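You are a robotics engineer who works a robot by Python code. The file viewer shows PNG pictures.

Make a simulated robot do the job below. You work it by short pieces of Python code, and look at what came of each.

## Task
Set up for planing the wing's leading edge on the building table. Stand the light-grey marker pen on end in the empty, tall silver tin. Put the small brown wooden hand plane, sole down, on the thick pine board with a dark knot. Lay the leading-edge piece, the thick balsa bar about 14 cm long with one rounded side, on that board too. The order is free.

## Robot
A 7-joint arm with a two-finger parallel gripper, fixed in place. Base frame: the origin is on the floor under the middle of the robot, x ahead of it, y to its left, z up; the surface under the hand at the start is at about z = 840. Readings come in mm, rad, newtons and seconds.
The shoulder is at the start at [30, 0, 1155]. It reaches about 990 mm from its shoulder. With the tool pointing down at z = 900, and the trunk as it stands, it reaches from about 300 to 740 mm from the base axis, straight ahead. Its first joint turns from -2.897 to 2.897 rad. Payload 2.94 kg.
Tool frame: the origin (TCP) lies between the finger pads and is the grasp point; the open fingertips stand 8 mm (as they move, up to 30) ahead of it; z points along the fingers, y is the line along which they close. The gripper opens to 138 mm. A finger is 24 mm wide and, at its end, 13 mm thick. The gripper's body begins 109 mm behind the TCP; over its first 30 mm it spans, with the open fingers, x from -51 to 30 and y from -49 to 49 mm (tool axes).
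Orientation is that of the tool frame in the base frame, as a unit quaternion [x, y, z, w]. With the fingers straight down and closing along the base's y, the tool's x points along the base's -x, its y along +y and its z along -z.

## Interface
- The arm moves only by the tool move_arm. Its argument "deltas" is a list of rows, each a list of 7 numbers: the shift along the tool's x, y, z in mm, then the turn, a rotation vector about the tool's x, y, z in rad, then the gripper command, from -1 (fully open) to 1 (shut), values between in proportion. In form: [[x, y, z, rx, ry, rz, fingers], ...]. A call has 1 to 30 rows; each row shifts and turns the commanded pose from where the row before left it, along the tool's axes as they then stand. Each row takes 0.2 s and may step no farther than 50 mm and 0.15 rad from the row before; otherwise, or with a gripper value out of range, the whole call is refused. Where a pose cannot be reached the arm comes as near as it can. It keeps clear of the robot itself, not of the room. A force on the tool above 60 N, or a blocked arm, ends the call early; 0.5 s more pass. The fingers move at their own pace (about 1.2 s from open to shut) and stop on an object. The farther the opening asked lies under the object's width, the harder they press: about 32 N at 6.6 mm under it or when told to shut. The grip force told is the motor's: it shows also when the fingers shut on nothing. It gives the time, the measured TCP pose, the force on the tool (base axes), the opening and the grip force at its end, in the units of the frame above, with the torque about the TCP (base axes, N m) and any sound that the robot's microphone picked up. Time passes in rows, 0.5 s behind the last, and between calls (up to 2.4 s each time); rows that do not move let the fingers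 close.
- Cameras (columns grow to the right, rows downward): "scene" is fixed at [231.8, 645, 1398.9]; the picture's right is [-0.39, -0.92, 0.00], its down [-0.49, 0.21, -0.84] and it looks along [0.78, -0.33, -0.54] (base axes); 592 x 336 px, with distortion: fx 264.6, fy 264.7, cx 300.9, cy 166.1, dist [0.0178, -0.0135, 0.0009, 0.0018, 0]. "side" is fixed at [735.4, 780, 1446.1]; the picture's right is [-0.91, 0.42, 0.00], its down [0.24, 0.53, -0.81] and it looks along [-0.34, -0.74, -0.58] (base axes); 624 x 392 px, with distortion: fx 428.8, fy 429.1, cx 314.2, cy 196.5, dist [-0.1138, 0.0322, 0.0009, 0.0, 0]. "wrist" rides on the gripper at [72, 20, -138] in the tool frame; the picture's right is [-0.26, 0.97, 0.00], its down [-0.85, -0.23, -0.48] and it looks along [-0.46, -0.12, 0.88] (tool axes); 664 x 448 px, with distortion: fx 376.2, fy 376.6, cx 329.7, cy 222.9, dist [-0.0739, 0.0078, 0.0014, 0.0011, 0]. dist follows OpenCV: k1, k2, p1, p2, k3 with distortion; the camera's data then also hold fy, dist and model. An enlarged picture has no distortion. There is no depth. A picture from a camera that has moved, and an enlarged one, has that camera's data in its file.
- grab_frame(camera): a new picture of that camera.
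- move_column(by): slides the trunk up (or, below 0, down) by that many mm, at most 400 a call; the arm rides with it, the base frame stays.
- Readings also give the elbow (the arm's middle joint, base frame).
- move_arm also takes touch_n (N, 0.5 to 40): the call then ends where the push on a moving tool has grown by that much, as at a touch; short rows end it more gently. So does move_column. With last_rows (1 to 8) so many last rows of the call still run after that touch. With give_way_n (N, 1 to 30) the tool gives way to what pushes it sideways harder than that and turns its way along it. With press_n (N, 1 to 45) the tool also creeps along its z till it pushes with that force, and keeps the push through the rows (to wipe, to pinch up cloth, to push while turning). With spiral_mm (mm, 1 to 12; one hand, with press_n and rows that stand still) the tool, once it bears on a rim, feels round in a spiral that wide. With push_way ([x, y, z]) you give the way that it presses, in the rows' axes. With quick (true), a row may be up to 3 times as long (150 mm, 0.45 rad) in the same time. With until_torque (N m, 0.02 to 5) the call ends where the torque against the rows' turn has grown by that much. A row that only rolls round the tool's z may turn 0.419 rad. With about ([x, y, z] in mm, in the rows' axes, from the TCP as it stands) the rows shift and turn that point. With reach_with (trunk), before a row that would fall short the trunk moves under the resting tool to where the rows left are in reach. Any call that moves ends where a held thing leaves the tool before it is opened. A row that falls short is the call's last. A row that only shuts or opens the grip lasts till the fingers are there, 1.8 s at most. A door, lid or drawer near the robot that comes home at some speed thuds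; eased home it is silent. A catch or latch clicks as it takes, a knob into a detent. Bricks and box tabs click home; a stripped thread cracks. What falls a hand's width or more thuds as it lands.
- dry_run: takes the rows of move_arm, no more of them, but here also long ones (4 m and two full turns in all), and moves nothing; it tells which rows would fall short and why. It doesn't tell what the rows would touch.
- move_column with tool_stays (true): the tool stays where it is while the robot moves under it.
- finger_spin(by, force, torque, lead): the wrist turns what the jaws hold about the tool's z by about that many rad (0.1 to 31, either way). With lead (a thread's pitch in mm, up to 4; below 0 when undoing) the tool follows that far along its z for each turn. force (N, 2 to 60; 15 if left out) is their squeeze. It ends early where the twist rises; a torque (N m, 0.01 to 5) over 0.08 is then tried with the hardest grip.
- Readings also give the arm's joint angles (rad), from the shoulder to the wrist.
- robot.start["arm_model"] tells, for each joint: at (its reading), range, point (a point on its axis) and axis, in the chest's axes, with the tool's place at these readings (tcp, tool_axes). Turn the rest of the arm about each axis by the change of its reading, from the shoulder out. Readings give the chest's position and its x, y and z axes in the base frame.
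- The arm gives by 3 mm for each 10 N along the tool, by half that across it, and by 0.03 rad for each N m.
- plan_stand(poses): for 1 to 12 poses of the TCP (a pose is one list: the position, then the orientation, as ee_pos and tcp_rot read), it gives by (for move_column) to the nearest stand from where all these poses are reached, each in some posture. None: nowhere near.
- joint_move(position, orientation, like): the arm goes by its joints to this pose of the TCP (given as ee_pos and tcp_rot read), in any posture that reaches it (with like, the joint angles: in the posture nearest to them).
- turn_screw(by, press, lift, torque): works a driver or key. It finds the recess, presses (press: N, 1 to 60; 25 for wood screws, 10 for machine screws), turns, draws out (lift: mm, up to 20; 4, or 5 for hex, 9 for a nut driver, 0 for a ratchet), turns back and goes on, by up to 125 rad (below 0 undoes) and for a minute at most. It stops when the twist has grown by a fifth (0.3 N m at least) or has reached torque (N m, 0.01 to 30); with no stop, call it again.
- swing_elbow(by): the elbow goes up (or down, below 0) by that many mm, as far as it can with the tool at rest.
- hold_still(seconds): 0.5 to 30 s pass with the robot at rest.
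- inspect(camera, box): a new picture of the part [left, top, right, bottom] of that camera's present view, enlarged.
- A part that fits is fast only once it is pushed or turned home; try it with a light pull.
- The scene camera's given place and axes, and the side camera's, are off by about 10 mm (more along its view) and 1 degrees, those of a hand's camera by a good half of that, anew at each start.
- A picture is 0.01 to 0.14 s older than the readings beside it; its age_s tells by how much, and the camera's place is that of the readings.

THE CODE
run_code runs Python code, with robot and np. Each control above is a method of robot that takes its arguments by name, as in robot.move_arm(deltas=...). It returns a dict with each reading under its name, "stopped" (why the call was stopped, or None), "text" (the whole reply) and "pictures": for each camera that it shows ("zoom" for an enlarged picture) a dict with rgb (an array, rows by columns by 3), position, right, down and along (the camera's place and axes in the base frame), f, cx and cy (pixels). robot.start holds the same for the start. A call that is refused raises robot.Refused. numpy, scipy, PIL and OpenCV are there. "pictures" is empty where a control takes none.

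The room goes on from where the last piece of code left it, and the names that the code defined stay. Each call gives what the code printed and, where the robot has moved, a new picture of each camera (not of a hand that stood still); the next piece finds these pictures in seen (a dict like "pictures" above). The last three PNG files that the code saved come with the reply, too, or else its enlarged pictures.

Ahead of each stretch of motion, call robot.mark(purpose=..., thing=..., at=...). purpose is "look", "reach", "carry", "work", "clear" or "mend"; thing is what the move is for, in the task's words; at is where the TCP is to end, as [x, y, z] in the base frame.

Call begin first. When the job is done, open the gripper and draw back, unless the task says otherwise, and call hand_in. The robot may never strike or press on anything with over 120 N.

Request:
begin()

```text
The code runs in /workdir/runs/start0.
time: 0.0
ee_pos: [505.2, 71.0, 1205.3]
tcp_rot: [0.0, 1.0, 0.0, 0.0]
contact_force: [0.0, 0.0, -0.2]
moment: [-0.02, 0.0, 0.01]
width: 138.1
gripper_force: 0.0
joint angles: [-0.056, 0.274, 0.117, 1.435, -0.031, 1.436, 0.173]
elbow: [160.4, 11.9, 1492.2]
trunk travel left (down, up): [-375.0, 79.0]
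chest position: [0.3, -0.7, 1154.5]
chest axes: [[1.0, 0.0004, 0.0], [-0.0004, 1.0, 0.0], [0.0, 0.0, 1.0]]
at 0 s; pictures: scene, wrist, side
```

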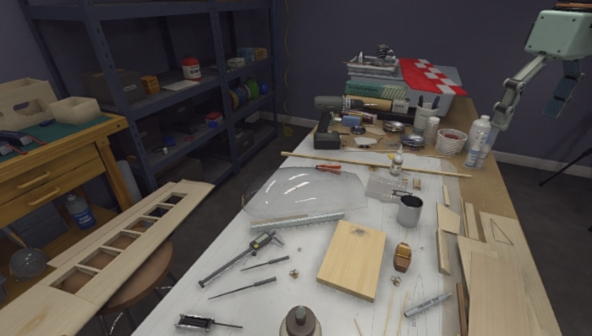

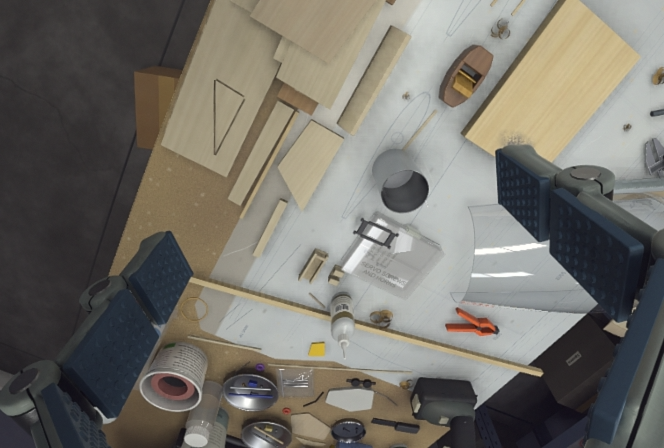

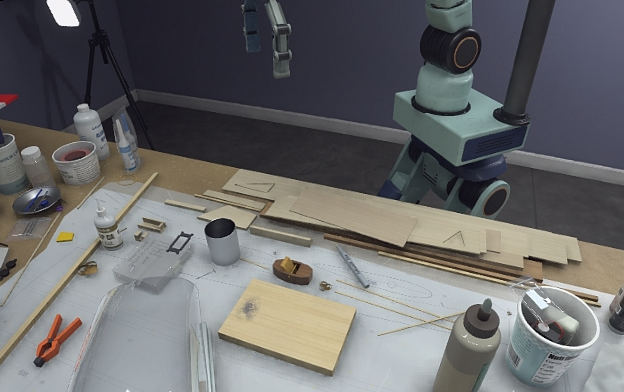

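```python
import numpy as np, cv2
from PIL import Image
print(robot.start.keys())
for k,v in robot.start.items():
    if k not in('pictures','text'): print(k,v)
for k,p in robot.start['pictures'].items():
    print(k,{a:b for a,b in p.items() if a!='rgb'})
z1=robot.inspect(camera='side',box=[180,190,400,330])
z2=robot.inspect(camera='scene',box=[360,180,500,330])
z3=robot.inspect(camera='wrist',box=[300,0,540,230])
print(z1['text'])
print({a:b for a,b in z1['pictures']['zoom'].items() if a!='rgb'})
```

```text
dict_keys(['stopped', 'text', 'time', 'ee_pos', 'tcp_rot', 'contact_force', 'moment', 'width', 'gripper_force', 'joint angles', 'elbow', 'trunk travel left (down, up)', 'chest position', 'chest axes', 'pictures', 'arm_model'])
stopped None
time 0.0
ee_pos [505.2, 71.0, 1205.3]
tcp_rot [0.0, 1.0, 0.0, 0.0]
contact_force [0.0, 0.0, -0.2]
moment [-0.02, 0.0, 0.01]
width 138.1
gripper_force 0.0
joint angles [-0.056, 0.274, 0.117, 1.435, -0.031, 1.436, 0.173]
elbow [160.4, 11.9, 1492.2]
trunk travel left (down, up) [-375.0, 79.0]
chest position [0.3, -0.7, 1154.5]
chest axes [[1.0, 0.0004, 0.0], [-0.0004, 1.0, 0.0], [0.0, 0.0, 1.0]]
arm_model {'at': [-0.0555, 0.27384, 0.11746, 1.43414, -0.03211, 1.43553, 0.17261], 'range': [[-2.86234, 2.86234], [-1.46608, 2.05949], [-2.56563, 2.56563], [0.03491, 2.56563], [-2.86234, 2.86234], [-2.00713, 2.00713], [-3.00197, 3.00197]], 'point': [[30.0, 0.0, -140.0], [30.0, 0.0, 0.0], [59.2, 1.6, 104.0], [159.6, 11.2, 337.4], [273.7, 30.0, 356.2], [506.0, 70.6, 324.1], [506.0, 70.6, 254.1]], 'axis': [[0.0, 0.0, -1.0], [-0.0555, 0.9985, 0.0], [0.27, 0.015, 0.9627], [-0.1678, 0.9853, 0.0317], [0.9761, 0.1705, -0.1349], [-0.1721, 0.9851, 0.0], [0.0, 0.0, -1.0]], 'slides': [False, False, False, False, False, False, False], 'tcp': [506.0, 70.6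, 52.1], 'tool_axes': [[-1.0, -0.0004, 0.0], [-0.0004, 1.0, 0.0], [0.0, 0.0, -1.0]]}
scene {'position': array([ 231.8,  645. , 1398.9]), 'right': array([-0.3905, -0.9206,  0.    ]), 'down': array([-0.4934,  0.2093, -0.8443]), 'along': array([ 0.7772, -0.3297, -0.5359]), 'f': 264.6, 'cx': 300.9, 'cy': 166.1, 'fy': 264.7, 'dist': array([ 0.0178, -0.0135,  0.0009,  0.0018,  0.    ]), 'model': 'radial', 'age_s': 0.027}
wrist {'position': array([ 432.7,   92. , 1344.4]), 'right': array([2.608e-01, 9.654e-01, 6.000e-04]), 'down': array([ 0.8493, -0.2297,  0.4753]), 'along': array([ 0.459 , -0.1235, -0.8798]), 'f': 376.2, 'cx': 329.7, 'cy': 222.9, 'fy': 376.6, 'dist': array([-0.0739,  0.0078,  0.0014,  0.0011,  0.    ]), 'model': 'radial', 'age_s': 0.045}
side {'position': array([ 735.4,  780. , 1446.1]), 'right': array([-0.9085,  0.4179,  0.    ]), 'down': array([ 0.2422,  0.5266, -0.8149]), 'along': array([-0.3405, -0.7403, -0.5796]), 'f': 428.8, 'cx': 314.2, 'cy': 196.5, 'fy': 429.1, 'dist': array([-0.1138,  0.0322,  0.0009,  0.    ,  0.    ]), 'model': 'radial', 'age_s': 0.034}
2.72 times; it has an f, cx and cy of its own
{'position': array([ 735.4,  780. , 1446.1]), 'right': array([-0.9085,  0.4179,  0.    ]), 'down': array([ 0.2422,  0.5266, -0.8149]), 'along': array([-0.3405, -0.7403, -0.5796]), 'f': 1165.7, 'cx': 379.9, 'cy': 17.9, 'age_s': 0.034}
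at 0 s; pictures: 002_zoom.png, 003_zoom.png, 004_zoom.png
```

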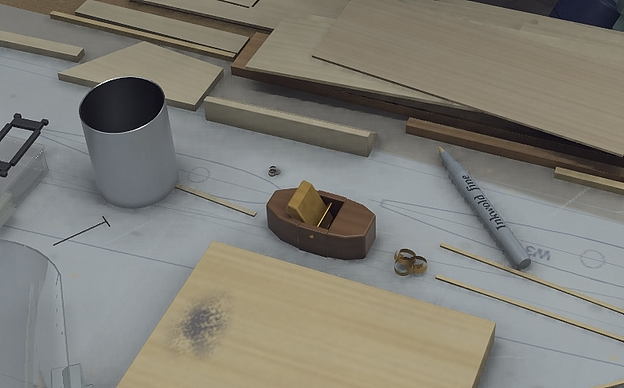

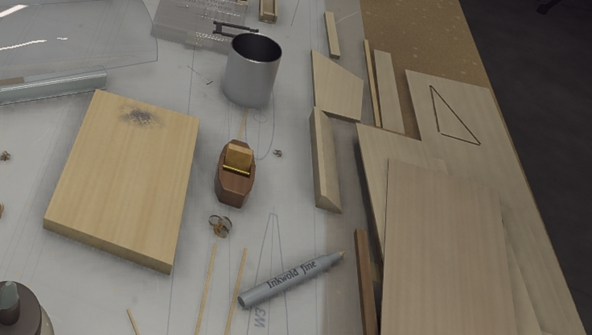

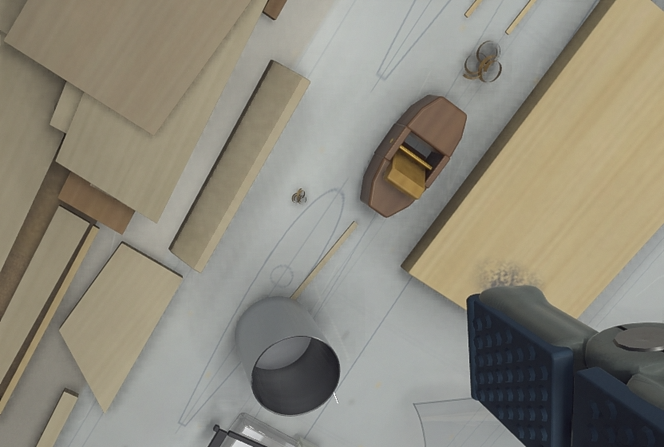

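```python
from scipy.spatial.transform import Rotation as R
def ray(p,u,v):
    if 'dist' in p and p.get('dist') is not None:
        K=np.array([[p['f'],0,p['cx']],[0,p.get('fy',p['f']),p['cy']],[0,0,1]])
        x,y=cv2.undistortPoints(np.array([[[u,v]]],float),K,np.array(p['dist'],float))[0,0]
    else:
        x,y=(u-p['cx'])/p['f'],(v-p['cy'])/p.get('fy',p['f'])
    d=np.array(p['right'])*x+np.array(p['down'])*y+np.array(p['along'])
    return np.array(p['position'],float),d/np.linalg.norm(d)
def onz(p,u,v,z):
    o,d=ray(p,u,v); return o+d*(z-o[2])/d[2]
def proj(p,X):
    X=np.atleast_2d(np.array(X,float))-p['position']
    c=np.stack([X@p['right'],X@p['down'],X@p['along']],1)
    K=np.array([[p['f'],0,p['cx']],[0,p.get('fy',p['f']),p['cy']],[0,0,1]])
    uv,_=cv2.projectPoints(c,np.zeros(3),np.zeros(3),K,np.array(p.get('dist',np.zeros(5)),float))
    return uv[:,0,:]
def tri(*obs):
    A=np.zeros((3,3));b=np.zeros(3);rs=[]
    for p,u,v in obs:
        o,d=ray(p,u,v);M=np.eye(3)-np.outer(d,d);A+=M;b+=M@o;rs.append((o,M))
    X=np.linalg.solve(A,b)
    return X.round(1),[round(float(np.linalg.norm(M@(X-o))),1) for o,M in rs]
def zoom(cam,box):
    return robot.inspect(camera=cam,box=box)['pictures']['zoom']
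np.set_printoptions(suppress=True,precision=3)
S1=z1['pictures']['zoom'];C1=z2['pictures']['zoom'];W1=z3['pictures']['zoom']
P0=robot.start['pictures']
Sp=zoom('side',[310,232,410,296])
Cp=zoom('scene',[385,280,475,332])
Sb=zoom('side',[235,205,335,268])
```

```text
at 0 s; pictures: 005_zoom.png, 006_zoom.png, 007_zoom.png
```

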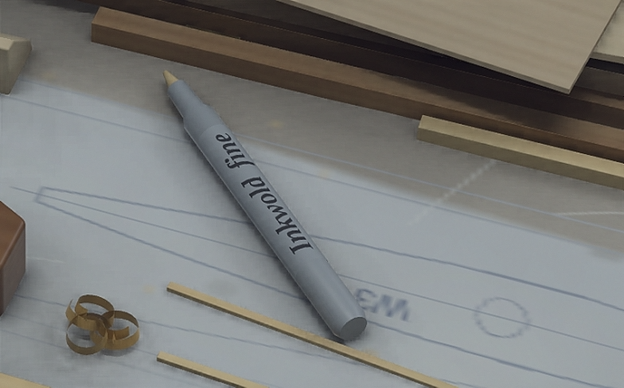

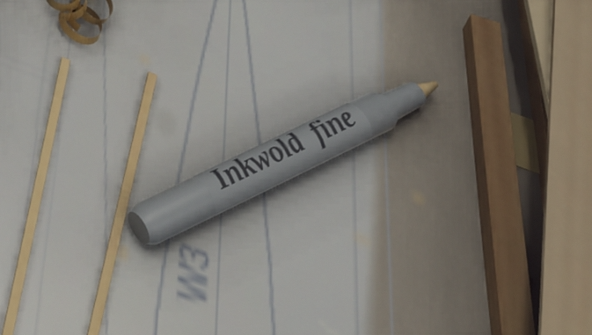

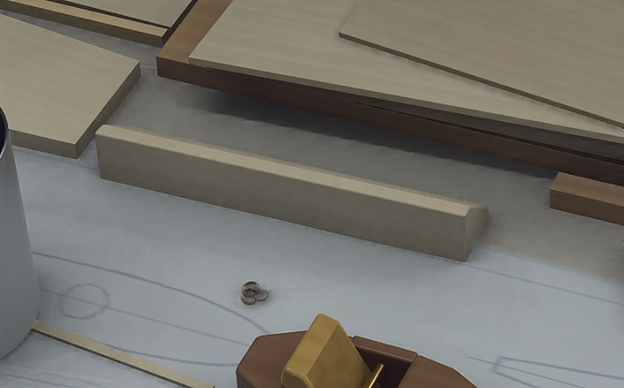

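```python
Cb=zoom('scene',[390,222,490,279])
Wb=zoom('wrist',[300,15,480,140])
Wp=zoom('wrist',[412,36,526,113])
```

```text
at 0 s; pictures: 008_zoom.png, 009_zoom.png, 010_zoom.png
```

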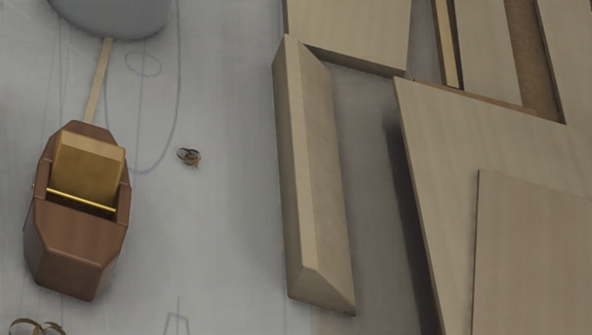

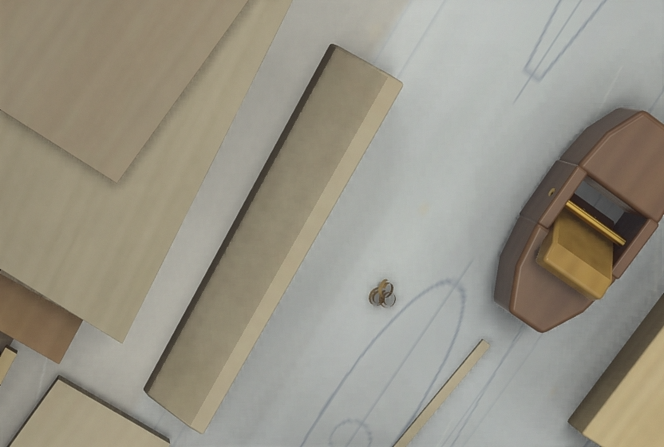

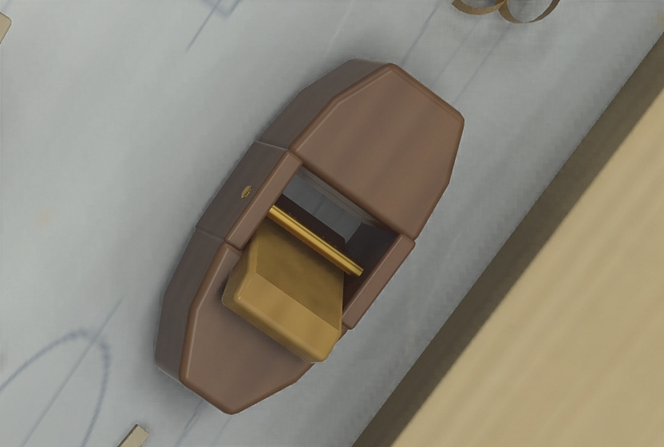

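```python
Spl=zoom('side',[245,240,345,303])
St=zoom('side',[175,208,275,271])
Sbo=zoom('side',[200,268,375,380])
```

```text
at 0 s; pictures: 011_zoom.png, 012_zoom.png, 013_zoom.png
```

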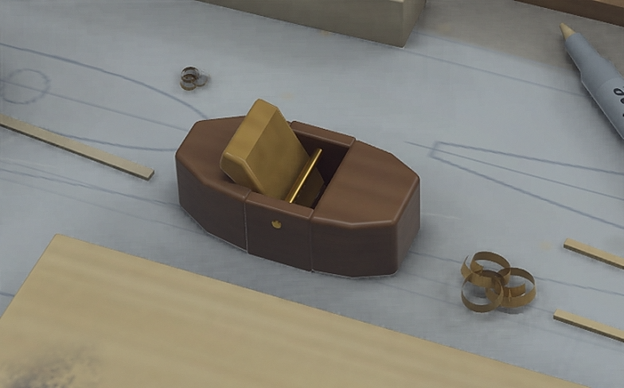

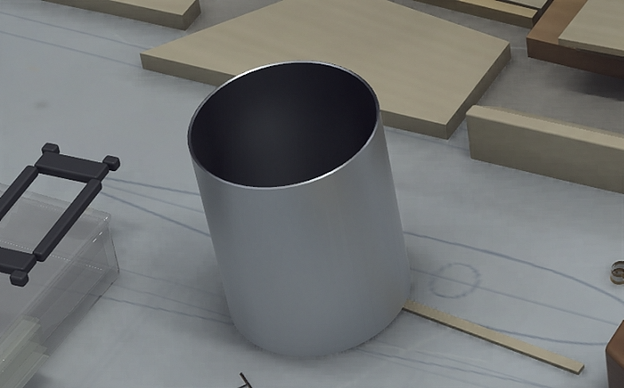

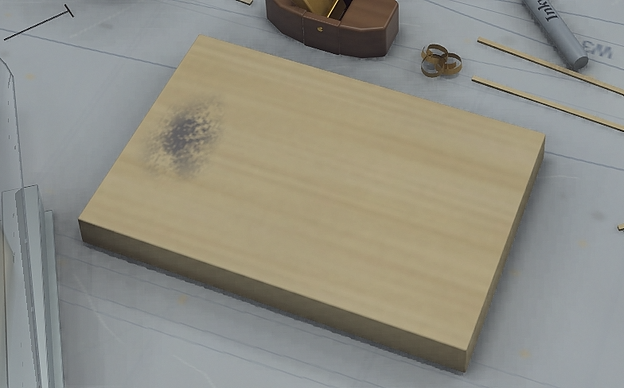

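```python
Cbo=zoom('scene',[290,210,450,305])
Wbo=zoom('wrist',[430,0,664,170])
Wt=zoom('wrist',[343,142,457,219])
```

```text
at 0 s; pictures: 014_zoom.png, 015_zoom.png, 016_zoom.png
```

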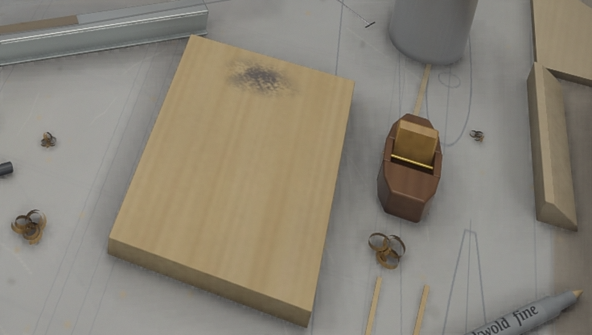

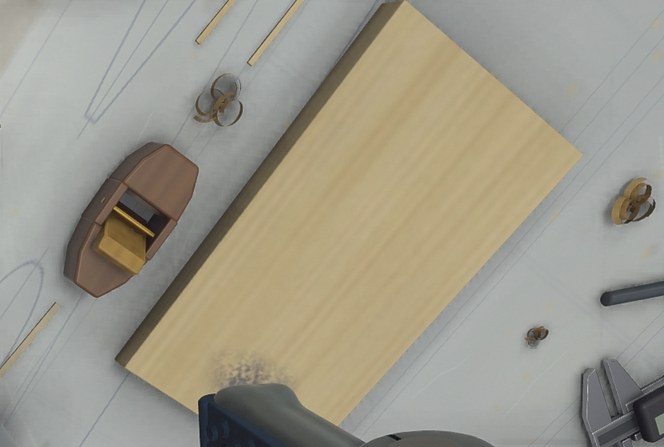

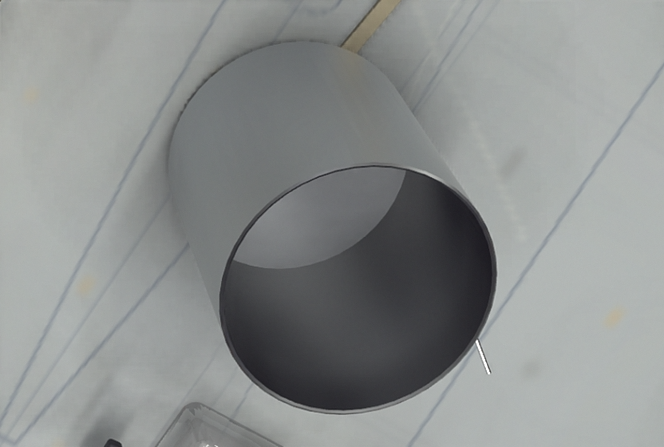

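```python
from scipy.optimize import least_squares
for n in ['S1','Sp','Sb','Spl','St','Sbo']: globals()[n]['cam']='side'
for n in ['C1','Cp','Cb','Cbo']: globals()[n]['cam']='scene'
for n in ['W1','Wb','Wp','Wbo','Wt']: globals()[n]['cam']='wrist'
for k in P0: P0[k]['cam']=k
pts={
'A':[(Sbo,199,35),(Cbo,354,82),(Wbo,126,367)],
'B':[(Sbo,546,134),(Cbo,310,313),(Wbo,404,0)],
'C':[(Sbo,467,350),(Cbo,109,237),(Wbo,582,155)],
'D':[(Sbo,78,219),(Cbo,191,35)],
'Cb':[(Sbo,465,373),(Cbo,109,253)],
's1':[(Sbo,473,79),(Cbo,379,278),(Wbo,250,64)],
's2':[(Sbo,478,40),(Cbo,427,286),(Wbo,198,42)],
's3':[(Spl,152,171),(Wb,486,341)],
'bar_t1':[(Sb,467,216),(Cb,302,268),(Wb,403,84)],
'bar_t2':[(Sb,96,135),(Cb,285,34),(Wb,203,433)],
'bar_b1':[(Sb,466,261),(Cb,289,296)],
'pentip':[(Sp,165,70),(Cp,438,83)],
'penend':[(Sp,354,328),(Cp,138,228)],
'shav':[(Sb,253,293),(Cb,189,157),(Wb,382,293)],
'sheet':[(Sb,189,59),(Cb,394,77),(Wb,124,342)],
'sheet2':[(Sb,339,34),(Cb,479,169),(Wb,117,182)],
'pin1':[(Spl,320,150),(Cb,116,210),(Wp,271,210)],
'ribtip':[(Spl,434,149),(Cb,177,314),(Wb,533,76)],
}
for k,o in pts.items(): print(k,tri(*o))
CAMS=['side','scene','wrist']
def corr(p,th):
    i=CAMS.index(p['cam']);t=th[6*i:6*i+3];r=th[6*i+3:6*i+6]
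    M=np.stack([p['right'],p['down'],p['along']],1)
    M2=M@R.from_rotvec(r).as_matrix()
    q=dict(p);q['position']=np.array(p['position'])+M@t;q['right'],q['down'],q['along']=M2.T
    return q
def ba(pts,extra=None):
    names=list(pts);X0=np.concatenate([tri(*pts[n])[0] for n in names])
    def res(x):
        th=x[:18];X=dict(zip(names,x[18:].reshape(-1,3)));r=[]
        for n in names:
            for p,u,v in pts[n]:
                q=corr(p,th);s=max(1.0,p['f']/1200*1.0)
                r+=list((proj(q,X[n])[0]-[u,v])/s)
        for i,s in enumerate([1,1,.55]):
            r+=list(th[6*i:6*i+3]/(np.array([6,6,10])*s));r+=list(th[6*i+3:6*i+6]/(0.011*s))
        if extra: r+=extra(X)
        return np.array(r)
    s=least_squares(res,np.concatenate([np.zeros(18),X0]),x_scale=np.array(([5]*3+[.01]*3)*3+[5]*len(X0)),loss='soft_l1')
    return s.x[:18],dict(zip(names,s.x[18:].reshape(-1,3))),s
def ex(X):
    zb=np.mean([X[k][2] for k in 'ABCD'])
    return [(X[k][2]-zb)/.5 for k in 'ABCD']+[(X['Cb'][2]-X['ribtip'][2])/.7,(X['bar_b1'][2]-X['ribtip'][2])/.7,(X['ribtip'][2]-840)/3,(X['s1'][2]-X['s3'][2])/.7]
th,X,s=ba(pts,ex)
print(th.reshape(3,6),s.cost)
for k in X: print(k,X[k].round(1),tri(*[(corr(p,th),u,v) for p,u,v in pts[k]])[1])
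```

```text
A (array([607.5, 230.9, 863.7]), [3.4, 4.8, 2.3])
B (array([467.7, 371.8, 862.8]), [4.4, 5.8, 2.7])
C (array([559.3, 461.6, 862.7]), [3.5, 5.4, 3.4])
D (array([697.3, 326.5, 870.6]), [2.2, 2.2])
Cb (array([559.1, 465.5, 852.9]), [2.3, 2.3])
s1 (array([477.3, 309.2, 846.1]), [3.9, 5.3, 2.4])
s2 (array([461.3, 284.7, 846.2]), [3.9, 5.3, 2.2])
s3 (array([565.9, 199.9, 850.1]), [0.4, 0.4])
bar_t1 (array([470. , 182.4, 866.4]), [4.7, 6.0, 2.0])
bar_t2 (array([568.2,  89.8, 867.2]), [3.5, 4.7, 1.9])
bar_b1 (array([470.7, 188. , 852.6]), [4.2, 4.2])
pentip (array([419.8, 205.1, 857.6]), [4.6, 4.6])
penend (array([420.6, 333.2, 857.8]), [4.1, 4.1])
shav (array([540.4, 167.2, 847.3]), [4.1, 5.7, 2.6])
sheet (array([526.6,  69.7, 872. ]), [4.0, 5.1, 1.7])
sheet2 (array([474.1,  81.5, 874. ]), [4.4, 5.6, 1.8])
pin1 (array([521.8, 232.2, 865.1]), [3.6, 4.5, 1.7])
ribtip (array([481.4, 230.4, 846.8]), [4.0, 5.5, 2.3])
[[-1.45   2.164 -1.923 -0.009  0.003 -0.001]
 [ 0.233 -2.518 -0.045 -0.011 -0.001 -0.007]
 [-0.327 -1.123  0.403 -0.     0.005  0.001]] 11.589638655304586
A [608.  233.3 857.4] [0.2, 0.2, 0.1]
B [467.1 374.6 857.4] [0.5, 0.5, 0.1]
C [559.2 465.1 857.4] [0.3, 0.3, 0.3]
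D [699.7 324.2 857.4] [0.0, 0.0]
Cb [559.5 465.2 840.2] [0.4, 0.4]
s1 [476.6 311.8 840.5] [0.2, 0.2, 0.2]
s2 [460.4 287.2 840.3] [0.5, 0.3, 0.4]
s3 [567.8 204.6 840.9] [0.1, 0.1]
bar_t1 [469.7 184.  859.7] [0.5, 0.5, 0.3]
bar_t2 [568.8  90.8 859.9] [0.4, 0.3, 0.2]
bar_b1 [469.9 183.7 840.4] [0.1, 0.1]
pentip [418.2 200.8 845.6] [0.0, 0.0]
penend [418.9 330.3 845.2] [0.1, 0.1]
shav [540.3 168.9 840.3] [0.4, 0.5, 0.6]
sheet [526.9  70.4 864.7] [0.2, 0.2, 0.1]
sheet2 [473.8  82.2 866.9] [0.0, 0.2, 0.2]
pin1 [521.9 234.5 858.9] [0.4, 1.0, 1.0]
ribtip [480.9 232.4 840.3] [0.1, 0.1, 0.1]
at 0 s; pictures: none, as the robot has not moved
```

```python
def T(*o): return tri(*[(corr(p,th),u,v) for p,u,v in o])
def Z(p,u,v,z): return onz(corr(p,th),u,v,z).round(1)
# tin rim fit
rimS=[(188,142),(200,104),(240,74),(300,62),(350,71),(379,105),(365,146),(320,177),(262,188),(212,177)]
rimW=[(220,305),(240,238),(300,183),(372,163),(440,178),(486,225),(497,275),(478,338),(420,395),(340,414),(270,397),(232,355)]
def rimres(x):
    r=[]
    for p,L in((St,rimS),(Wt,rimW)):
        for u,v in L: r.append(np.linalg.norm(onz(corr(p,th),u,v,x[2])[:2]-x[:2])-x[3])
    return r
s=least_squares(rimres,[620,170,920,30]);print('tin',s.x,np.abs(s.fun).max())
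# bar
a=X['bar_t2']-X['bar_t1'];print('barlen',np.linalg.norm(a),np.degrees(np.arctan2(a[1],a[0])));a[2]=0;a/=np.linalg.norm(a);n=np.array([-a[1],a[0],0])
def onplane(p,u,v,X0,nn):
    o,d=ray(corr(p,th),u,v);return o+d*((X0-o)@nn)/(d@nn)
for p,u,v in [(Cb,289,296),(Cb,302,268),(Cb,318,270),(Cb,353,303),(Cb,356,316),(Sb,467,216),(Sb,472,206),(Sb,489,207),(Sb,488,222),(Sb,466,261),(Wb,403,84),(Wb,388,74),(Wb,337,45),(Wb,331,44)]:
    Y=onplane(p,u,v,X['bar_t1'],a);print(p['cam'],u,v,round((Y-X['bar_t1'])@n,1),round(Y[2],1))
# plane
print('front top corners',T((Spl,420,178),(Wp,392,65),(Cb,104,267)),T((Spl,396,222),(Wp,463,119),(Cb,46,250)))
print('rear top',T((Spl,196,122),(Wp,183,380),(Cb,108,129)),T((Spl,176,154),(Wp,231,414),(Cb,72,121)))
print('mid',T((Spl,312,220),(Wp,415,243)),T((Spl,355,139),(Wp,291,151)),T((Spl,246,200),(Wp,353,328)))
print('wedge',T((Spl,259,99),(Wp,222,303)),T((Spl,223,154),(Wp,318,364)))
Cb2=zoom('scene',[428,255,468,280])
Sb2=zoom('side',[292,228,332,253])
```

```text
tin [638.53  136.125 915.323  29.989] 1.1339451429707523
barlen 135.99170692118082 -43.276282914814274
scene 289 296 -0.1 840.8
scene 302 268 -0.1 859.1
scene 318 270 -5.6 860.5
scene 353 303 -22.1 847.4
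scene 356 316 -25.2 840.4
side 467 216 -0.8 860.0
side 472 206 -6.0 860.1
side 489 207 -24.0 844.6
side 488 222 -22.9 838.6
side 466 261 0.4 840.8
wrist 403 84 0.4 857.8
wrist 388 74 -6.0 859.2
wrist 337 45 -24.3 846.7
wrist 331 44 -24.9 836.4
front top corners (array([499.2, 261.3, 862.6]), [0.7, 0.4, 1.0]) (array([514.3, 276.1, 862.6]), [0.3, 0.2, 0.4])
rear top (array([553.8, 210.2, 862.7]), [0.2, 0.2, 0.3]) (array([564.4, 220.4, 861.7]), [0.2, 0.1, 0.3])
mid (array([537.1, 264.3, 862.5]), [0.4, 0.4]) (array([511.1, 238.7, 862.9]), [0.2, 0.2]) (array([552.1, 249. , 863.2]), [0.0, 0.0])
wedge (array([536.1, 218.4, 872.5]), [0.8, 0.8]) (array([555. , 237.5, 873.6]), [0.3, 0.3])
at 0 s; pictures: 017_zoom.png, 018_zoom.png
```

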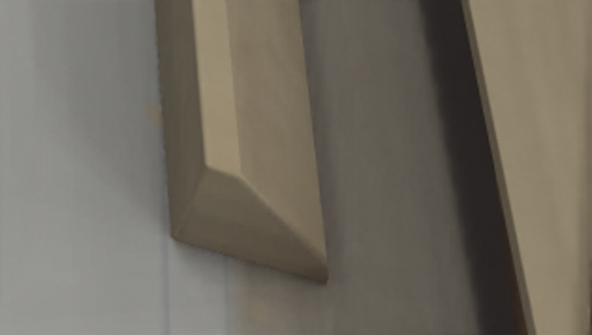

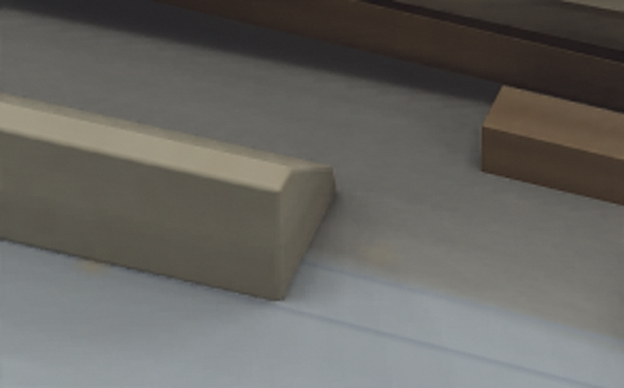

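```python
for u,v in [(124,342),(207,171),(290,0)]:
    Y=Z(Wb,u,v,864.7);print('sheet edge',Y,(Y-X['bar_t1'])@a,(Y-X['bar_t1'])@n)
for u,v in [(394,77),(447,335)]:
    Y=Z(Cb,u,v,864.7);print('sheet edge',Y,(Y-X['bar_t1'])@a,(Y-X['bar_t1'])@n)
print('brown bar',T((Sp,92,22),(Cp,471,16)),T((Sp,101,7),(Cp,500,23)))
print('pen sides',Z(Cp,240,155,847),Z(Cp,255,194,847),Z(Sp,250,222,847),Z(Sp,283,205,847),'shoulder',Z(Cp,386,111,847),Z(Sp,197,117,847))
def Rdown(yaw): return R.from_euler('z',yaw,degrees=True)*R.from_quat([0,1,0,0])
def Rtilt(yaw,t): return Rdown(yaw)*R.from_euler('y',t,degrees=True)  # t>0: fingers lean toward tool +x
print(Rtilt(-90,45).as_matrix().T,Rtilt(-45,-45).as_matrix().T)
poses=[[531.6,243.9,875,*Rdown(-45.5).as_quat()],[604,370,892,*Rdown(-45).as_quat()],[508,130,871,*Rdown(-43.3).as_quat()],[418.5,222,871,*Rtilt(-90,45).as_quat()],[625,150,1040,*Rtilt(-45,-45).as_quat()],[625,150,950,*Rtilt(-45,-45).as_quat()]]
print(robot.plan_stand(poses=[list(map(float,p)) for p in poses])['text'])
last=robot.start
def pose(r=None):
    r=r or last
    return np.array(r['ee_pos'],float),R.from_quat(r['tcp_rot'])
def gw(w): return float(np.clip(1-w/69.05,-1,1))
def rows_from(P,Rs,G):
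    out=[]
    for i in range(1,len(P)):
        out.append([*map(float,Rs[i-1].inv().apply(P[i]-P[i-1])),*map(float,(Rs[i-1].inv()*Rs[i]).as_rotvec()),float(G[i])])
    return out
def path(p0,R0,way,R1,g0,g1,vmax=42,wmax=.125,blend=35,rot=(0,1),gs=(0,1),nmin=3,acc=16):
    W=[np.array(p0,float)]+[np.array(w,float) for w in way]
    D=[W[0]]
    for i in range(1,len(W)-1):
        u=W[i]-W[i-1];v=W[i+1]-W[i];lu,lv=np.linalg.norm(u),np.linalg.norm(v)
        A=W[i]-u/lu*min(blend,lu*.5);B=W[i]+v/lv*min(blend,lv*.5)
        for t in np.linspace(0,1,15): D.append((1-t)**2*A+2*t*(1-t)*W[i]+t*t*B)
    D.append(W[-1]);D=np.array(D);S=np.r_[0,np.cumsum(np.linalg.norm(np.diff(D,axis=0),axis=1))];L=max(S[-1],1e-6)
    rv=(R0.inv()*R1).as_rotvec()
    for N in range(nmin,61):
        k=np.arange(N)+.5;w=np.minimum(1,np.minimum(k,N-k)/2.5);f=np.r_[0,np.cumsum(w)]/w.sum()
        fr=np.clip((f-rot[0])/(rot[1]-rot[0]),0,1)
        st=np.diff(f)*L
        if st.max()<=vmax and np.diff(fr).max()*np.linalg.norm(rv)<=wmax and np.abs(np.diff(np.r_[0,st,0])).max()<=acc: break
    P=np.stack([np.interp(f*L,S,D[:,j]) for j in range(3)],1)
    Rs=[R0*R.from_rotvec(rv*x) for x in fr]
    G=g0+(g1-g0)*np.clip((f-gs[0])/(gs[1]-gs[0]),0,1)
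    return rows_from(P,Rs,G)
def show(r):
    print({k:r.get(k) for k in ['stopped','time','ee_pos','tcp_rot','contact_force','moment','width','gripper_force','joint angles','chest position']})
    for l in r['text'].split('\n'):
        if l.split(':')[0] not in r: print(l)
def go(rows,**kw):
    global last
    last=robot.move_arm(deltas=rows,**kw);show(last);return last
p,Rc=pose()
rows=path(p,Rc,[[531.6,243.9,1000],[531.6,243.9,950]],Rdown(-45.5),-1,gw(50),rot=(0,.85),gs=(0,.7))
print(len(rows),robot.dry_run(deltas=rows)['text'])
```

```text
sheet edge [527.   70.4 864.7] 119.55664993284753 -43.45791575281554
sheet edge [478.6 113.1 864.7] 55.04713371085107 -45.548924314245404
sheet edge [435.5 151.1 864.7] -2.381752533619623 -47.42855851260614
sheet edge [526.8  70.3 864.7] 119.4795903199932 -43.667824819000785
sheet edge [423.4 160.7 864.7] -17.772200772159096 -48.7339714805353
brown bar (array([431.6, 170.7, 848.2]), [0.3, 0.3]) (array([425.3, 164.5, 848.6]), [0.2, 0.2])
pen sides [424.2 283.7 847. ] [412.3 288.7 847. ] [427.2 278.3 847. ] [413.8 276.1 847. ] shoulder [417.  226.6 847. ] [419.9 227.7 847. ]
[[-0.     0.707  0.707]
 [ 1.     0.     0.   ]
 [-0.     0.707 -0.707]] [[-0.5    0.5   -0.707]
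 [ 0.707  0.707  0.   ]
 [ 0.5   -0.5   -0.707]]
by: None
11 every row is in reach
at 0 s; pictures: scene, wrist, side
```

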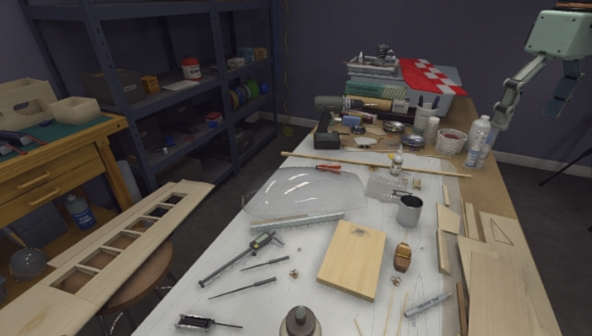

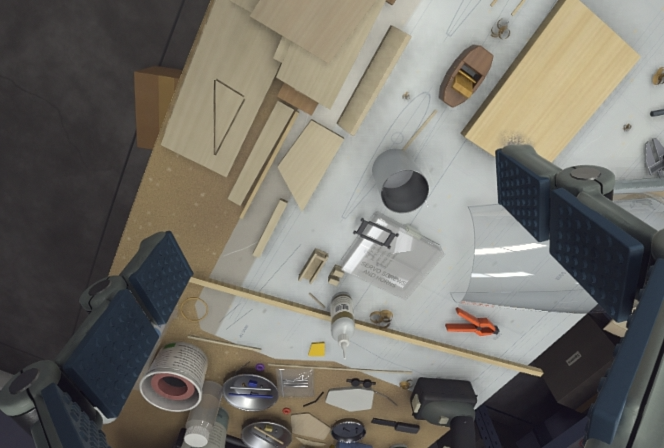

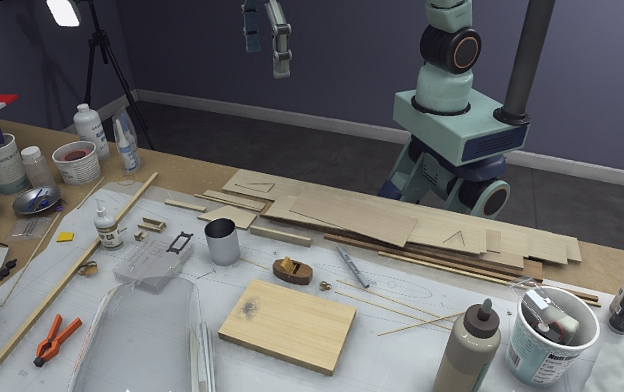

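```python
def ps(p,Rr): return robot.plan_stand(poses=[[*map(float,p),*map(float,Rr.as_quat())]])['text']
for q in poses: print(np.round(q,2),robot.plan_stand(poses=[list(map(float,q))])['text'])
def dry(seq):
    p,Rc=pose();P=[p]+[np.array(s[0],float) for s in seq];Rs=[Rc]+[s[1] for s in seq]
    return robot.dry_run(deltas=rows_from(P,Rs,[0]*len(P)))['text']
for q in poses: print(dry([(q[:3],R.from_quat(q[3:]))]))
AM=robot.start['arm_model']
def fk(q,chest=(0.3,-0.7,1154.5),allp=False):
    M=np.eye(3);t=np.zeros(3);J=[]
    for i in range(7):
        pt=np.array(AM['point'][i]);ax=np.array(AM['axis'][i]);ax=ax/np.linalg.norm(ax)
        J.append(M@pt+t+chest)
        Ri=R.from_rotvec(ax*(q[i]-AM['at'][i])).as_matrix()
        t=t+M@(pt-Ri@pt);M=M@Ri
    p=M@np.array(AM['tcp'])+t+chest;Rr=R.from_matrix(M@np.array(AM['tool_axes']).T)
    return (p,Rr,np.array(J)) if allp else (p,Rr)
lo,hi=np.array(AM['range']).T
def ik(p,Rr,q0,chest=(0.3,-0.7,1154.5)):
    q0=np.array(q0)
    def r(q):
        a,b=fk(q,chest);return np.r_[a-p,300*(Rr.inv()*b).as_rotvec(),.5*(q-q0)]
    s=least_squares(r,np.clip(q0,lo+1e-3,hi-1e-3),bounds=(lo,hi));return s.x,np.abs(s.fun[:6]).max()
q=robot.start['joint angles']
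for pp in poses:
    q,e=ik(np.array(pp[:3]),R.from_quat(pp[3:]),q);print(q,round(e,1),fk(q,allp=True)[2][[3,5]].round())
```

```text
[531.6  243.9  875.     0.39   0.92   0.     0.  ] by: 0.0
[604.   370.   892.     0.38   0.92   0.     0.  ] by: None
[508.   130.   871.     0.37   0.93   0.     0.  ] by: 0.0
[418.5  222.   871.     0.65   0.65   0.27  -0.27] by: 0.0
[ 625.    150.   1040.      0.35    0.85   -0.15    0.35] by: 0.0
[625.   150.   950.     0.35   0.85  -0.15   0.35] by: 0.0
every row is in reach
every row is in reach
every row is in reach
every row is in reach
every row is in reach
every row is in reach
[-0.537  0.831 -0.122  1.538  0.128  0.78   1.158] 0.0 [[ 281.  144. 1372.]
 [ 532.  244. 1147.]]
[-0.62   1.177 -0.123  0.776  0.122  1.194  1.312] 0.0 [[ 314.  196. 1261.]
 [ 604.  370. 1164.]]
[-0.338  0.713 -0.092  1.799  0.101  0.635  0.943] 0.0 [[ 278.   83. 1405.]
 [ 508.  130. 1143.]]
[0.534 0.923 0.701 2.144 0.782 0.35  0.765] 0.0 [[ 302. -136. 1351.]
 [ 419.   30. 1063.]]
[-0.654  0.651 -0.134  1.588 -0.902  0.927  1.913] 0.0 [[ 228.  145. 1420.]
 [ 489.  286. 1232.]]
[-0.682  0.808 -0.173  1.612 -0.971  0.807  2.084] 0.0 [[ 254.  173. 1379.]
 [ 489.  286. 1142.]]
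at 0 s; pictures: scene, wrist, side
```

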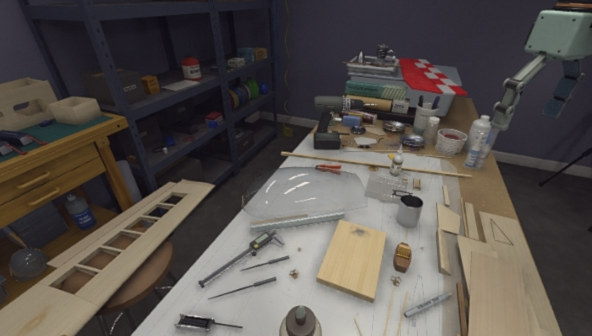

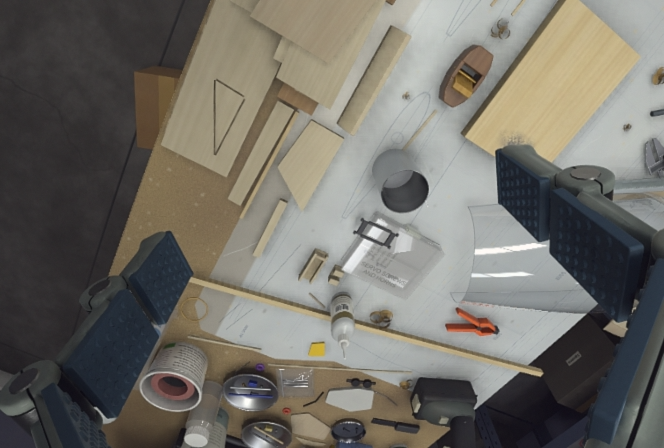

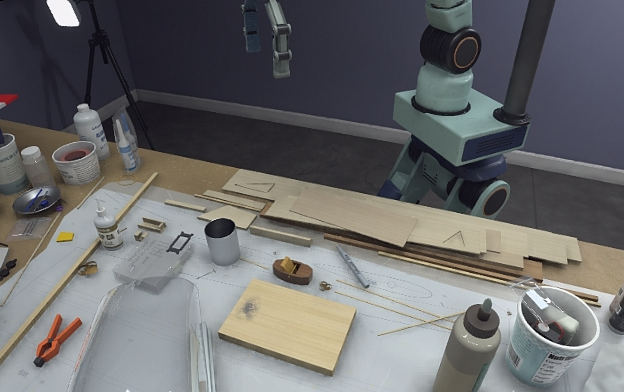

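```python
robot.mark(purpose='reach',thing='small brown wooden hand plane',at=[531.6,243.9,875])
p,Rc=pose()
rows=path(p,Rc,[[531.6,243.9,1000],[531.6,243.9,935]],Rdown(-45.5),-1,gw(50),rot=(0,.85),gs=(0,.6))
r=go(rows)
WA=r['pictures']['wrist'] if 'wrist' in r['pictures'] else None
Sg=zoom('side',[230,190,380,290]);Sg['cam']='side'
Cg=zoom('scene',[340,190,500,280]);Cg['cam']='scene'
```

```text
{'stopped': None, 'time': 2.7, 'ee_pos': [531.7, 243.7, 934.9], 'tcp_rot': [0.385, 0.923, -0.001, -0.002], 'contact_force': [-0.1, 0.5, -1.3], 'moment': [-0.03, 0.03, 0.02], 'width': 50.1, 'gripper_force': 0.1, 'joint angles': [-0.435, 0.726, 0.026, 1.525, -0.019, 0.894, 1.258], 'chest position': [0.3, -0.7, 1154.5]}
at 3 s; pictures: scene, wrist, side, 036_zoom.png, 037_zoom.png
```

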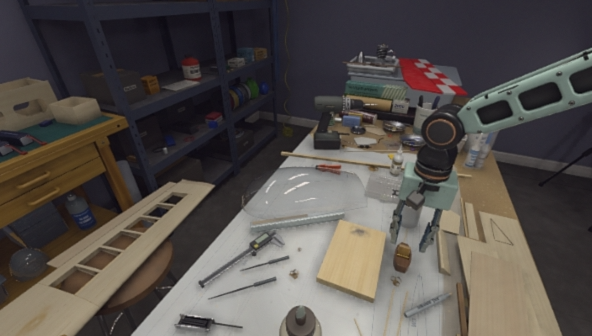

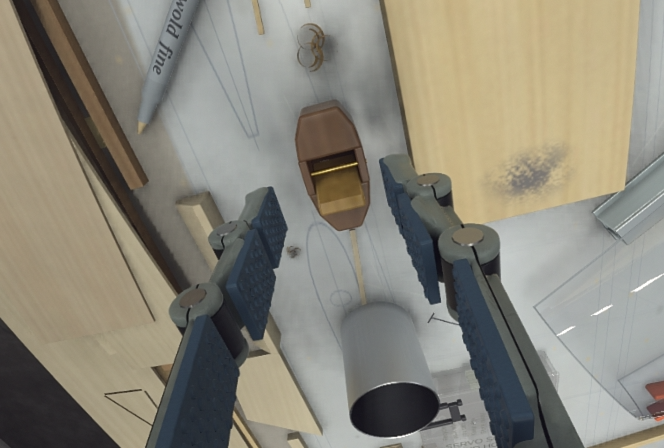

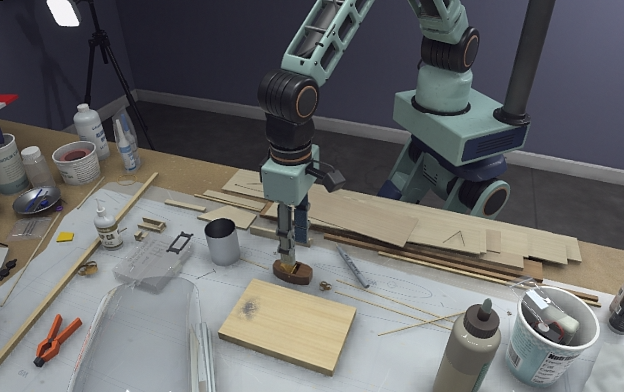

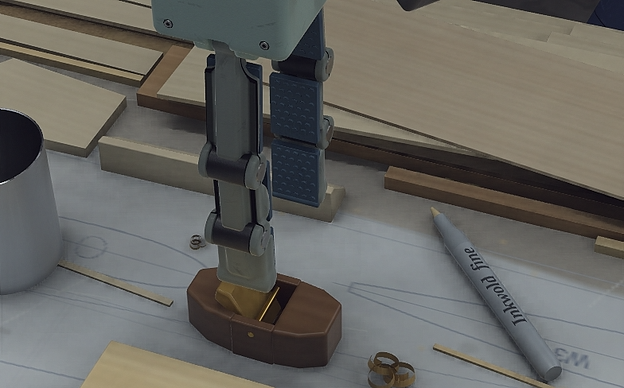

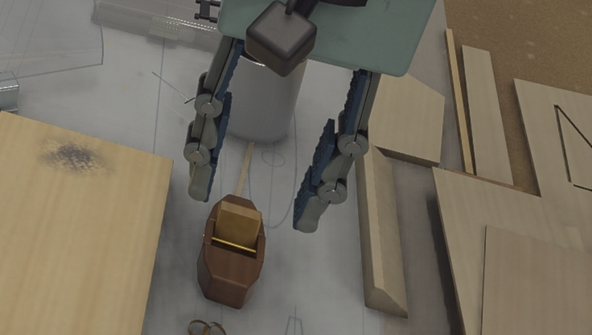

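```python
def zoom(cam,box):
    p=robot.inspect(camera=cam,box=box)['pictures']['zoom'];p['cam']=cam;return p
WA=seen['wrist'];WA['cam']='wrist'
WA1=zoom('wrist',[160,80,460,282])
Cg2=zoom('scene',[375,205,465,256])
Sg2=zoom('side',[245,205,345,268])
```

```text
at 3 s; pictures: 039_zoom.png, 040_zoom.png, 041_zoom.png
```

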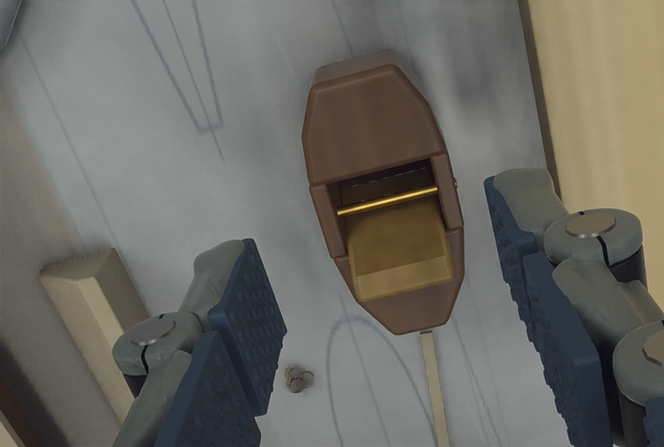

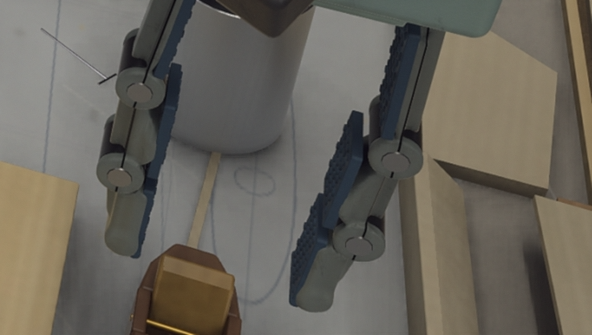

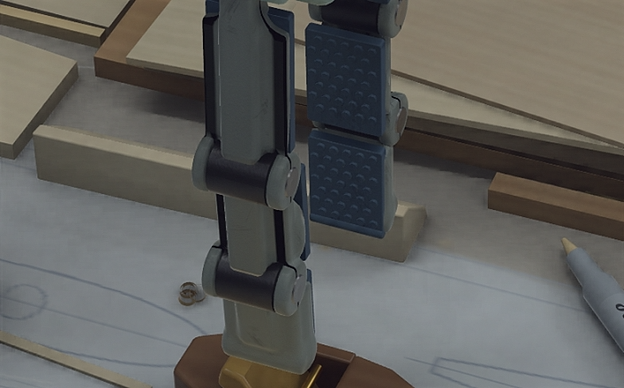

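```python
pts['ribtip'].append((WA1,209,129));pts['s3'].append((WA1,426,333));pts['shav'].append((WA1,299,378))
pts['pentip'].append((WA,139.5,134));pts['D'].append((WA,625,190));pts['s2'].append((WA,261,34));pts['s1'].append((WA,308,7))
pts['bar_b1'].append((WA1,114,248));pts['bar_t1'].append((WA1,95,277))
pts['brown']=[(Sp,92,22),(Cp,471,16),(WA,143,188)]
for k in pts:
    for p_,u,v in pts[k]:
        if p_ is WA or p_ is WA1: print(k,(u,v),proj(corr(p_,th),X.get(k,[431.6,170.7,848.2])))
def ex(X):
    zb=np.mean([X[k][2] for k in 'ABCD'])
    return [(X[k][2]-zb)/.5 for k in 'ABCD']+[(X['Cb'][2]-X['ribtip'][2])/.7,(X['bar_b1'][2]-X['ribtip'][2])/.7,(X['ribtip'][2]-840)/5,(X['s1'][2]-X['s3'][2])/.7]
th,X,s=ba(pts,ex)
print(th.reshape(3,6),s.cost)
for k in X: print(k,X[k].round(1),T(*pts[k])[1])
p,Rc=pose()
def tool(Y): return Rc.inv().apply(Y-p).round(1)
for nm,o in {'padL tip +x':[(WA1,253,238),(Cg2,291,303),(Sg2,383,238)],'padR tip +x':[(WA1,485,179),(Cg2,138,257)],'knuckL':[(WA1,150,331),(Cg2,358,246)],'knuckR':[(WA1,591,223),(Cg2,119,177),(Sg2,298,290)],'knuck2L':[(WA,190,300),(Cg2,394,164)],'knuck2R':[(WA,469,235),(Cg2,138,91),(Sg2,292,183)]}.items():
    Y,e=T(*o);print(nm,tool(Y),e)
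print('plane',tool(Z(WA1,310,186,862.7)),tool(Z(WA1,446,153,862.7)),tool(Z(WA1,331,258,862.7)),tool(Z(WA1,463,227,862.7)))
```

```text
D (625, 190) [[617.436 186.793]]
s1 (308, 7) [[301.426   4.887]]
s2 (261, 34) [[255.334  32.032]]
s3 (426, 333) [[411.119 327.513]]
bar_t1 (95, 277) [[ 83.267 266.958]]
bar_b1 (114, 248) [[103.13  241.697]]
pentip (139.5, 134) [[134.216 131.823]]
shav (299, 378) [[286.543 372.455]]
ribtip (209, 129) [[199.923 122.367]]
brown (143, 188) [[139.159 182.704]]
[[-6.468  1.207  1.783 -0.009  0.002 -0.   ]
 [ 2.37  -5.969  6.687 -0.012 -0.001 -0.007]
 [-2.267 -0.684  3.877 -0.008  0.01   0.003]] 19.543640391464784
A [612.4 231.3 859.4] [0.2, 0.2, 0.2]
B [472.2 371.5 859.2] [0.4, 0.5, 0.1]
C [563.8 461.7 859.4] [0.2, 0.3, 0.2]
D [703.6 321.6 859.5] [0.1, 0.1, 0.1]
Cb [564.1 461.8 842.2] [0.4, 0.4]
s1 [481.8 309.  842.3] [0.3, 0.2, 0.2, 0.2]
s2 [465.6 284.6 842.2] [0.6, 0.3, 0.2, 0.4]
s3 [572.8 203.  842.5] [0.3, 0.3, 0.5]
bar_t1 [475.  182.  861.8] [0.5, 0.6, 0.2, 0.4]
bar_t2 [573.2  89.7 861.8] [0.4, 0.3, 0.1]
bar_b1 [475.  182.1 842.4] [0.1, 0.2, 0.1]
pentip [423.7 199.  847.3] [0.2, 0.4, 0.6]
penend [424.3 327.6 847. ] [0.1, 0.1]
shav [545.2 167.4 842. ] [0.5, 0.4, 0.6, 0.3]
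sheet [531.6  69.5 866.7] [0.2, 0.2, 0.1]
sheet2 [478.9  81.2 868.8] [0.1, 0.2, 0.3]
pin1 [526.7 232.3 860.8] [0.4, 1.0, 0.9]
ribtip [485.8 230.2 842.4] [0.3, 0.3, 0.2, 0.7]
brown [437.1 168.4 849.7] [0.3, 0.6, 0.7]
padL tip +x [ 12.  -24.9  26.9] [0.6, 0.9, 0.3]
padR tip +x [13.  26.1 24.4] [0.1, 0.1]
knuckL [ 14.3 -37.9 -10.7] [0.3, 0.3]
knuckR [12.9 39.6 -9.5] [0.7, 1.0, 0.5]
knuck2L [ 13.4 -39.5 -49.2] [0.1, 0.1]
knuck2R [ 13.   40.9 -49.6] [0.9, 1.3, 0.6]
plane [  5.5 -16.6  72.3] [ 4.8 20.4 72.1] [-16.1 -17.3  72.2] [-16.7  20.2  72.1]
at 3 s; pictures: none, as the robot has not moved
```

```python
p,Rc=pose()
gp=p+Rc.apply([-5.6,1.5,59]);gp[2]=876;print(gp)
robot.mark(purpose='reach',thing='small brown wooden hand plane',at=list(map(float,gp)))
rows=path(p,Rc,[gp+[0,0,30],gp],Rdown(-45.5),gw(50),gw(50),vmax=16)
rows+=[[0,0,0,0,0,0,gw(50)],[0,0,0,0,0,0,gw(31)],[0,0,0,0,0,0,gw(31)]]
r=go(rows)
zoom('side',[230,200,380,300]);
```

```text
[536.443 240.758 876.   ]
{'stopped': None, 'time': 5.7, 'ee_pos': [538.0, 239.7, 877.2], 'tcp_rot': [0.388, 0.921, -0.001, 0.002], 'contact_force': [0.1, -0.2, 0.5], 'moment': [0.02, 0.01, 0.0], 'width': 38.1, 'gripper_force': 30.7, 'joint angles': [-0.433, 0.829, 0.014, 1.524, -0.021, 0.787, 1.258], 'chest position': [0.3, -0.7, 1154.5]}
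at 6 s; pictures: scene, wrist, side, 043_zoom.png
```

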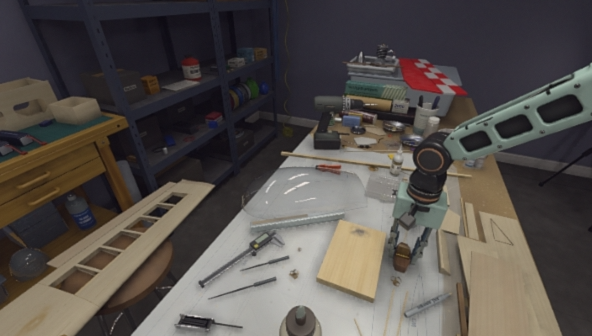

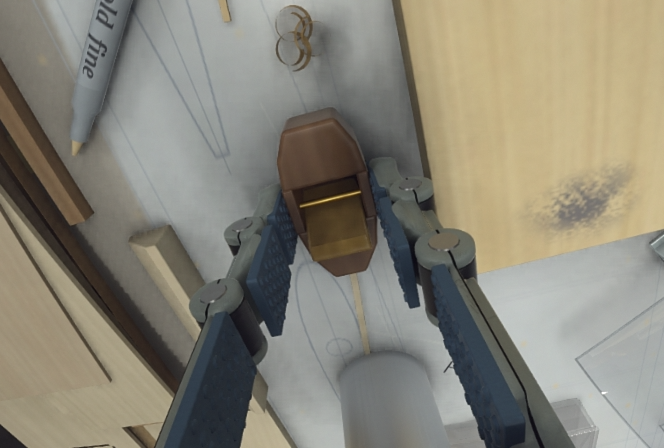

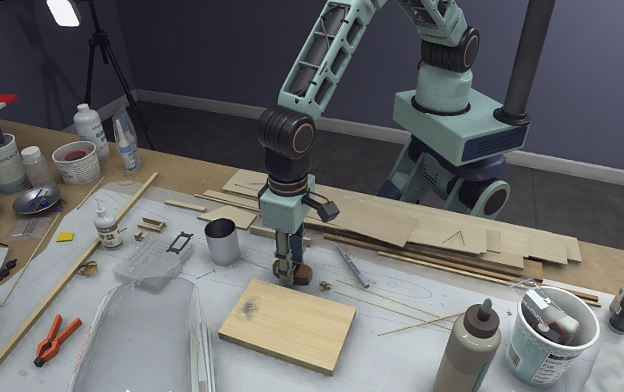

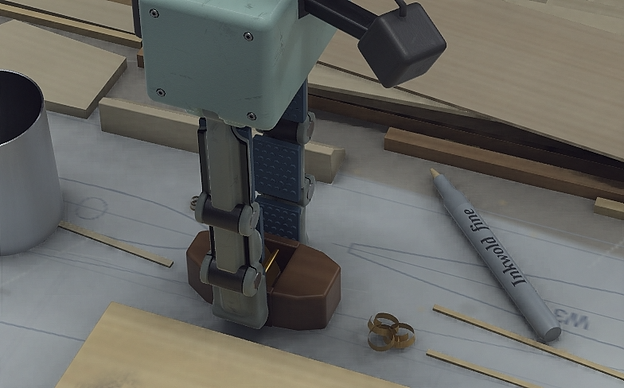

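```python
WB=seen['wrist'];WB['cam']='wrist'
bc=np.mean([X[k] for k in 'ABCD'],0);nb=np.array([.7071,.7071,0]);ab=np.array([.7071,-.7071,0])
pl=bc+nb*29;print(bc,pl)
p,Rc=pose()
robot.mark(purpose='carry',thing='small brown wooden hand plane',at=[float(pl[0]),float(pl[1]),894.3])
rows=path(p,Rc,[[p[0],p[1],932],[pl[0],pl[1],932],[pl[0],pl[1],901]],Rdown(-45.2),gw(31),gw(31),vmax=32,blend=28,acc=13)
r=go(rows)
if not r['stopped'] and r['width']>35:
    r=go([[0,0,2,0,0,0,gw(31)]]*6,touch_n=2.5)
zoom('side',[200,250,380,380]);
```

```text
[588.017 346.522 859.366] [608.523 367.028 859.366]
{'stopped': None, 'time': 8.1, 'ee_pos': [605.3, 368.2, 901.9], 'tcp_rot': [0.385, 0.923, 0.001, 0.001], 'contact_force': [0.4, 0.1, -0.1], 'moment': [0.0, -0.02, 0.0], 'width': 38.1, 'gripper_force': 30.9, 'joint angles': [-0.565, 1.157, 0.01, 0.784, -0.012, 1.197, 1.367], 'chest position': [0.3, -0.7, 1154.5]}
{'stopped': "stopped in row 5: the force on the tool changed by as much as was asked; the commanded pose now lies on the row's line, as far along as the tool got", 'time': 9.5, 'ee_pos': [606.5, 368.5, 895.6], 'tcp_rot': [0.385, 0.923, 0.001, 0.001], 'contact_force': [-0.3, -0.2, 1.6], 'moment': [0.0, 0.0, 0.01], 'width': 38.1, 'gripper_force': 31.6, 'joint angles': [-0.565, 1.166, 0.01, 0.777, -0.012, 1.194, 1.365], 'chest position': [0.3, -0.7, 1154.5]}
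at 10 s; pictures: scene, wrist, side, 047_zoom.png
```

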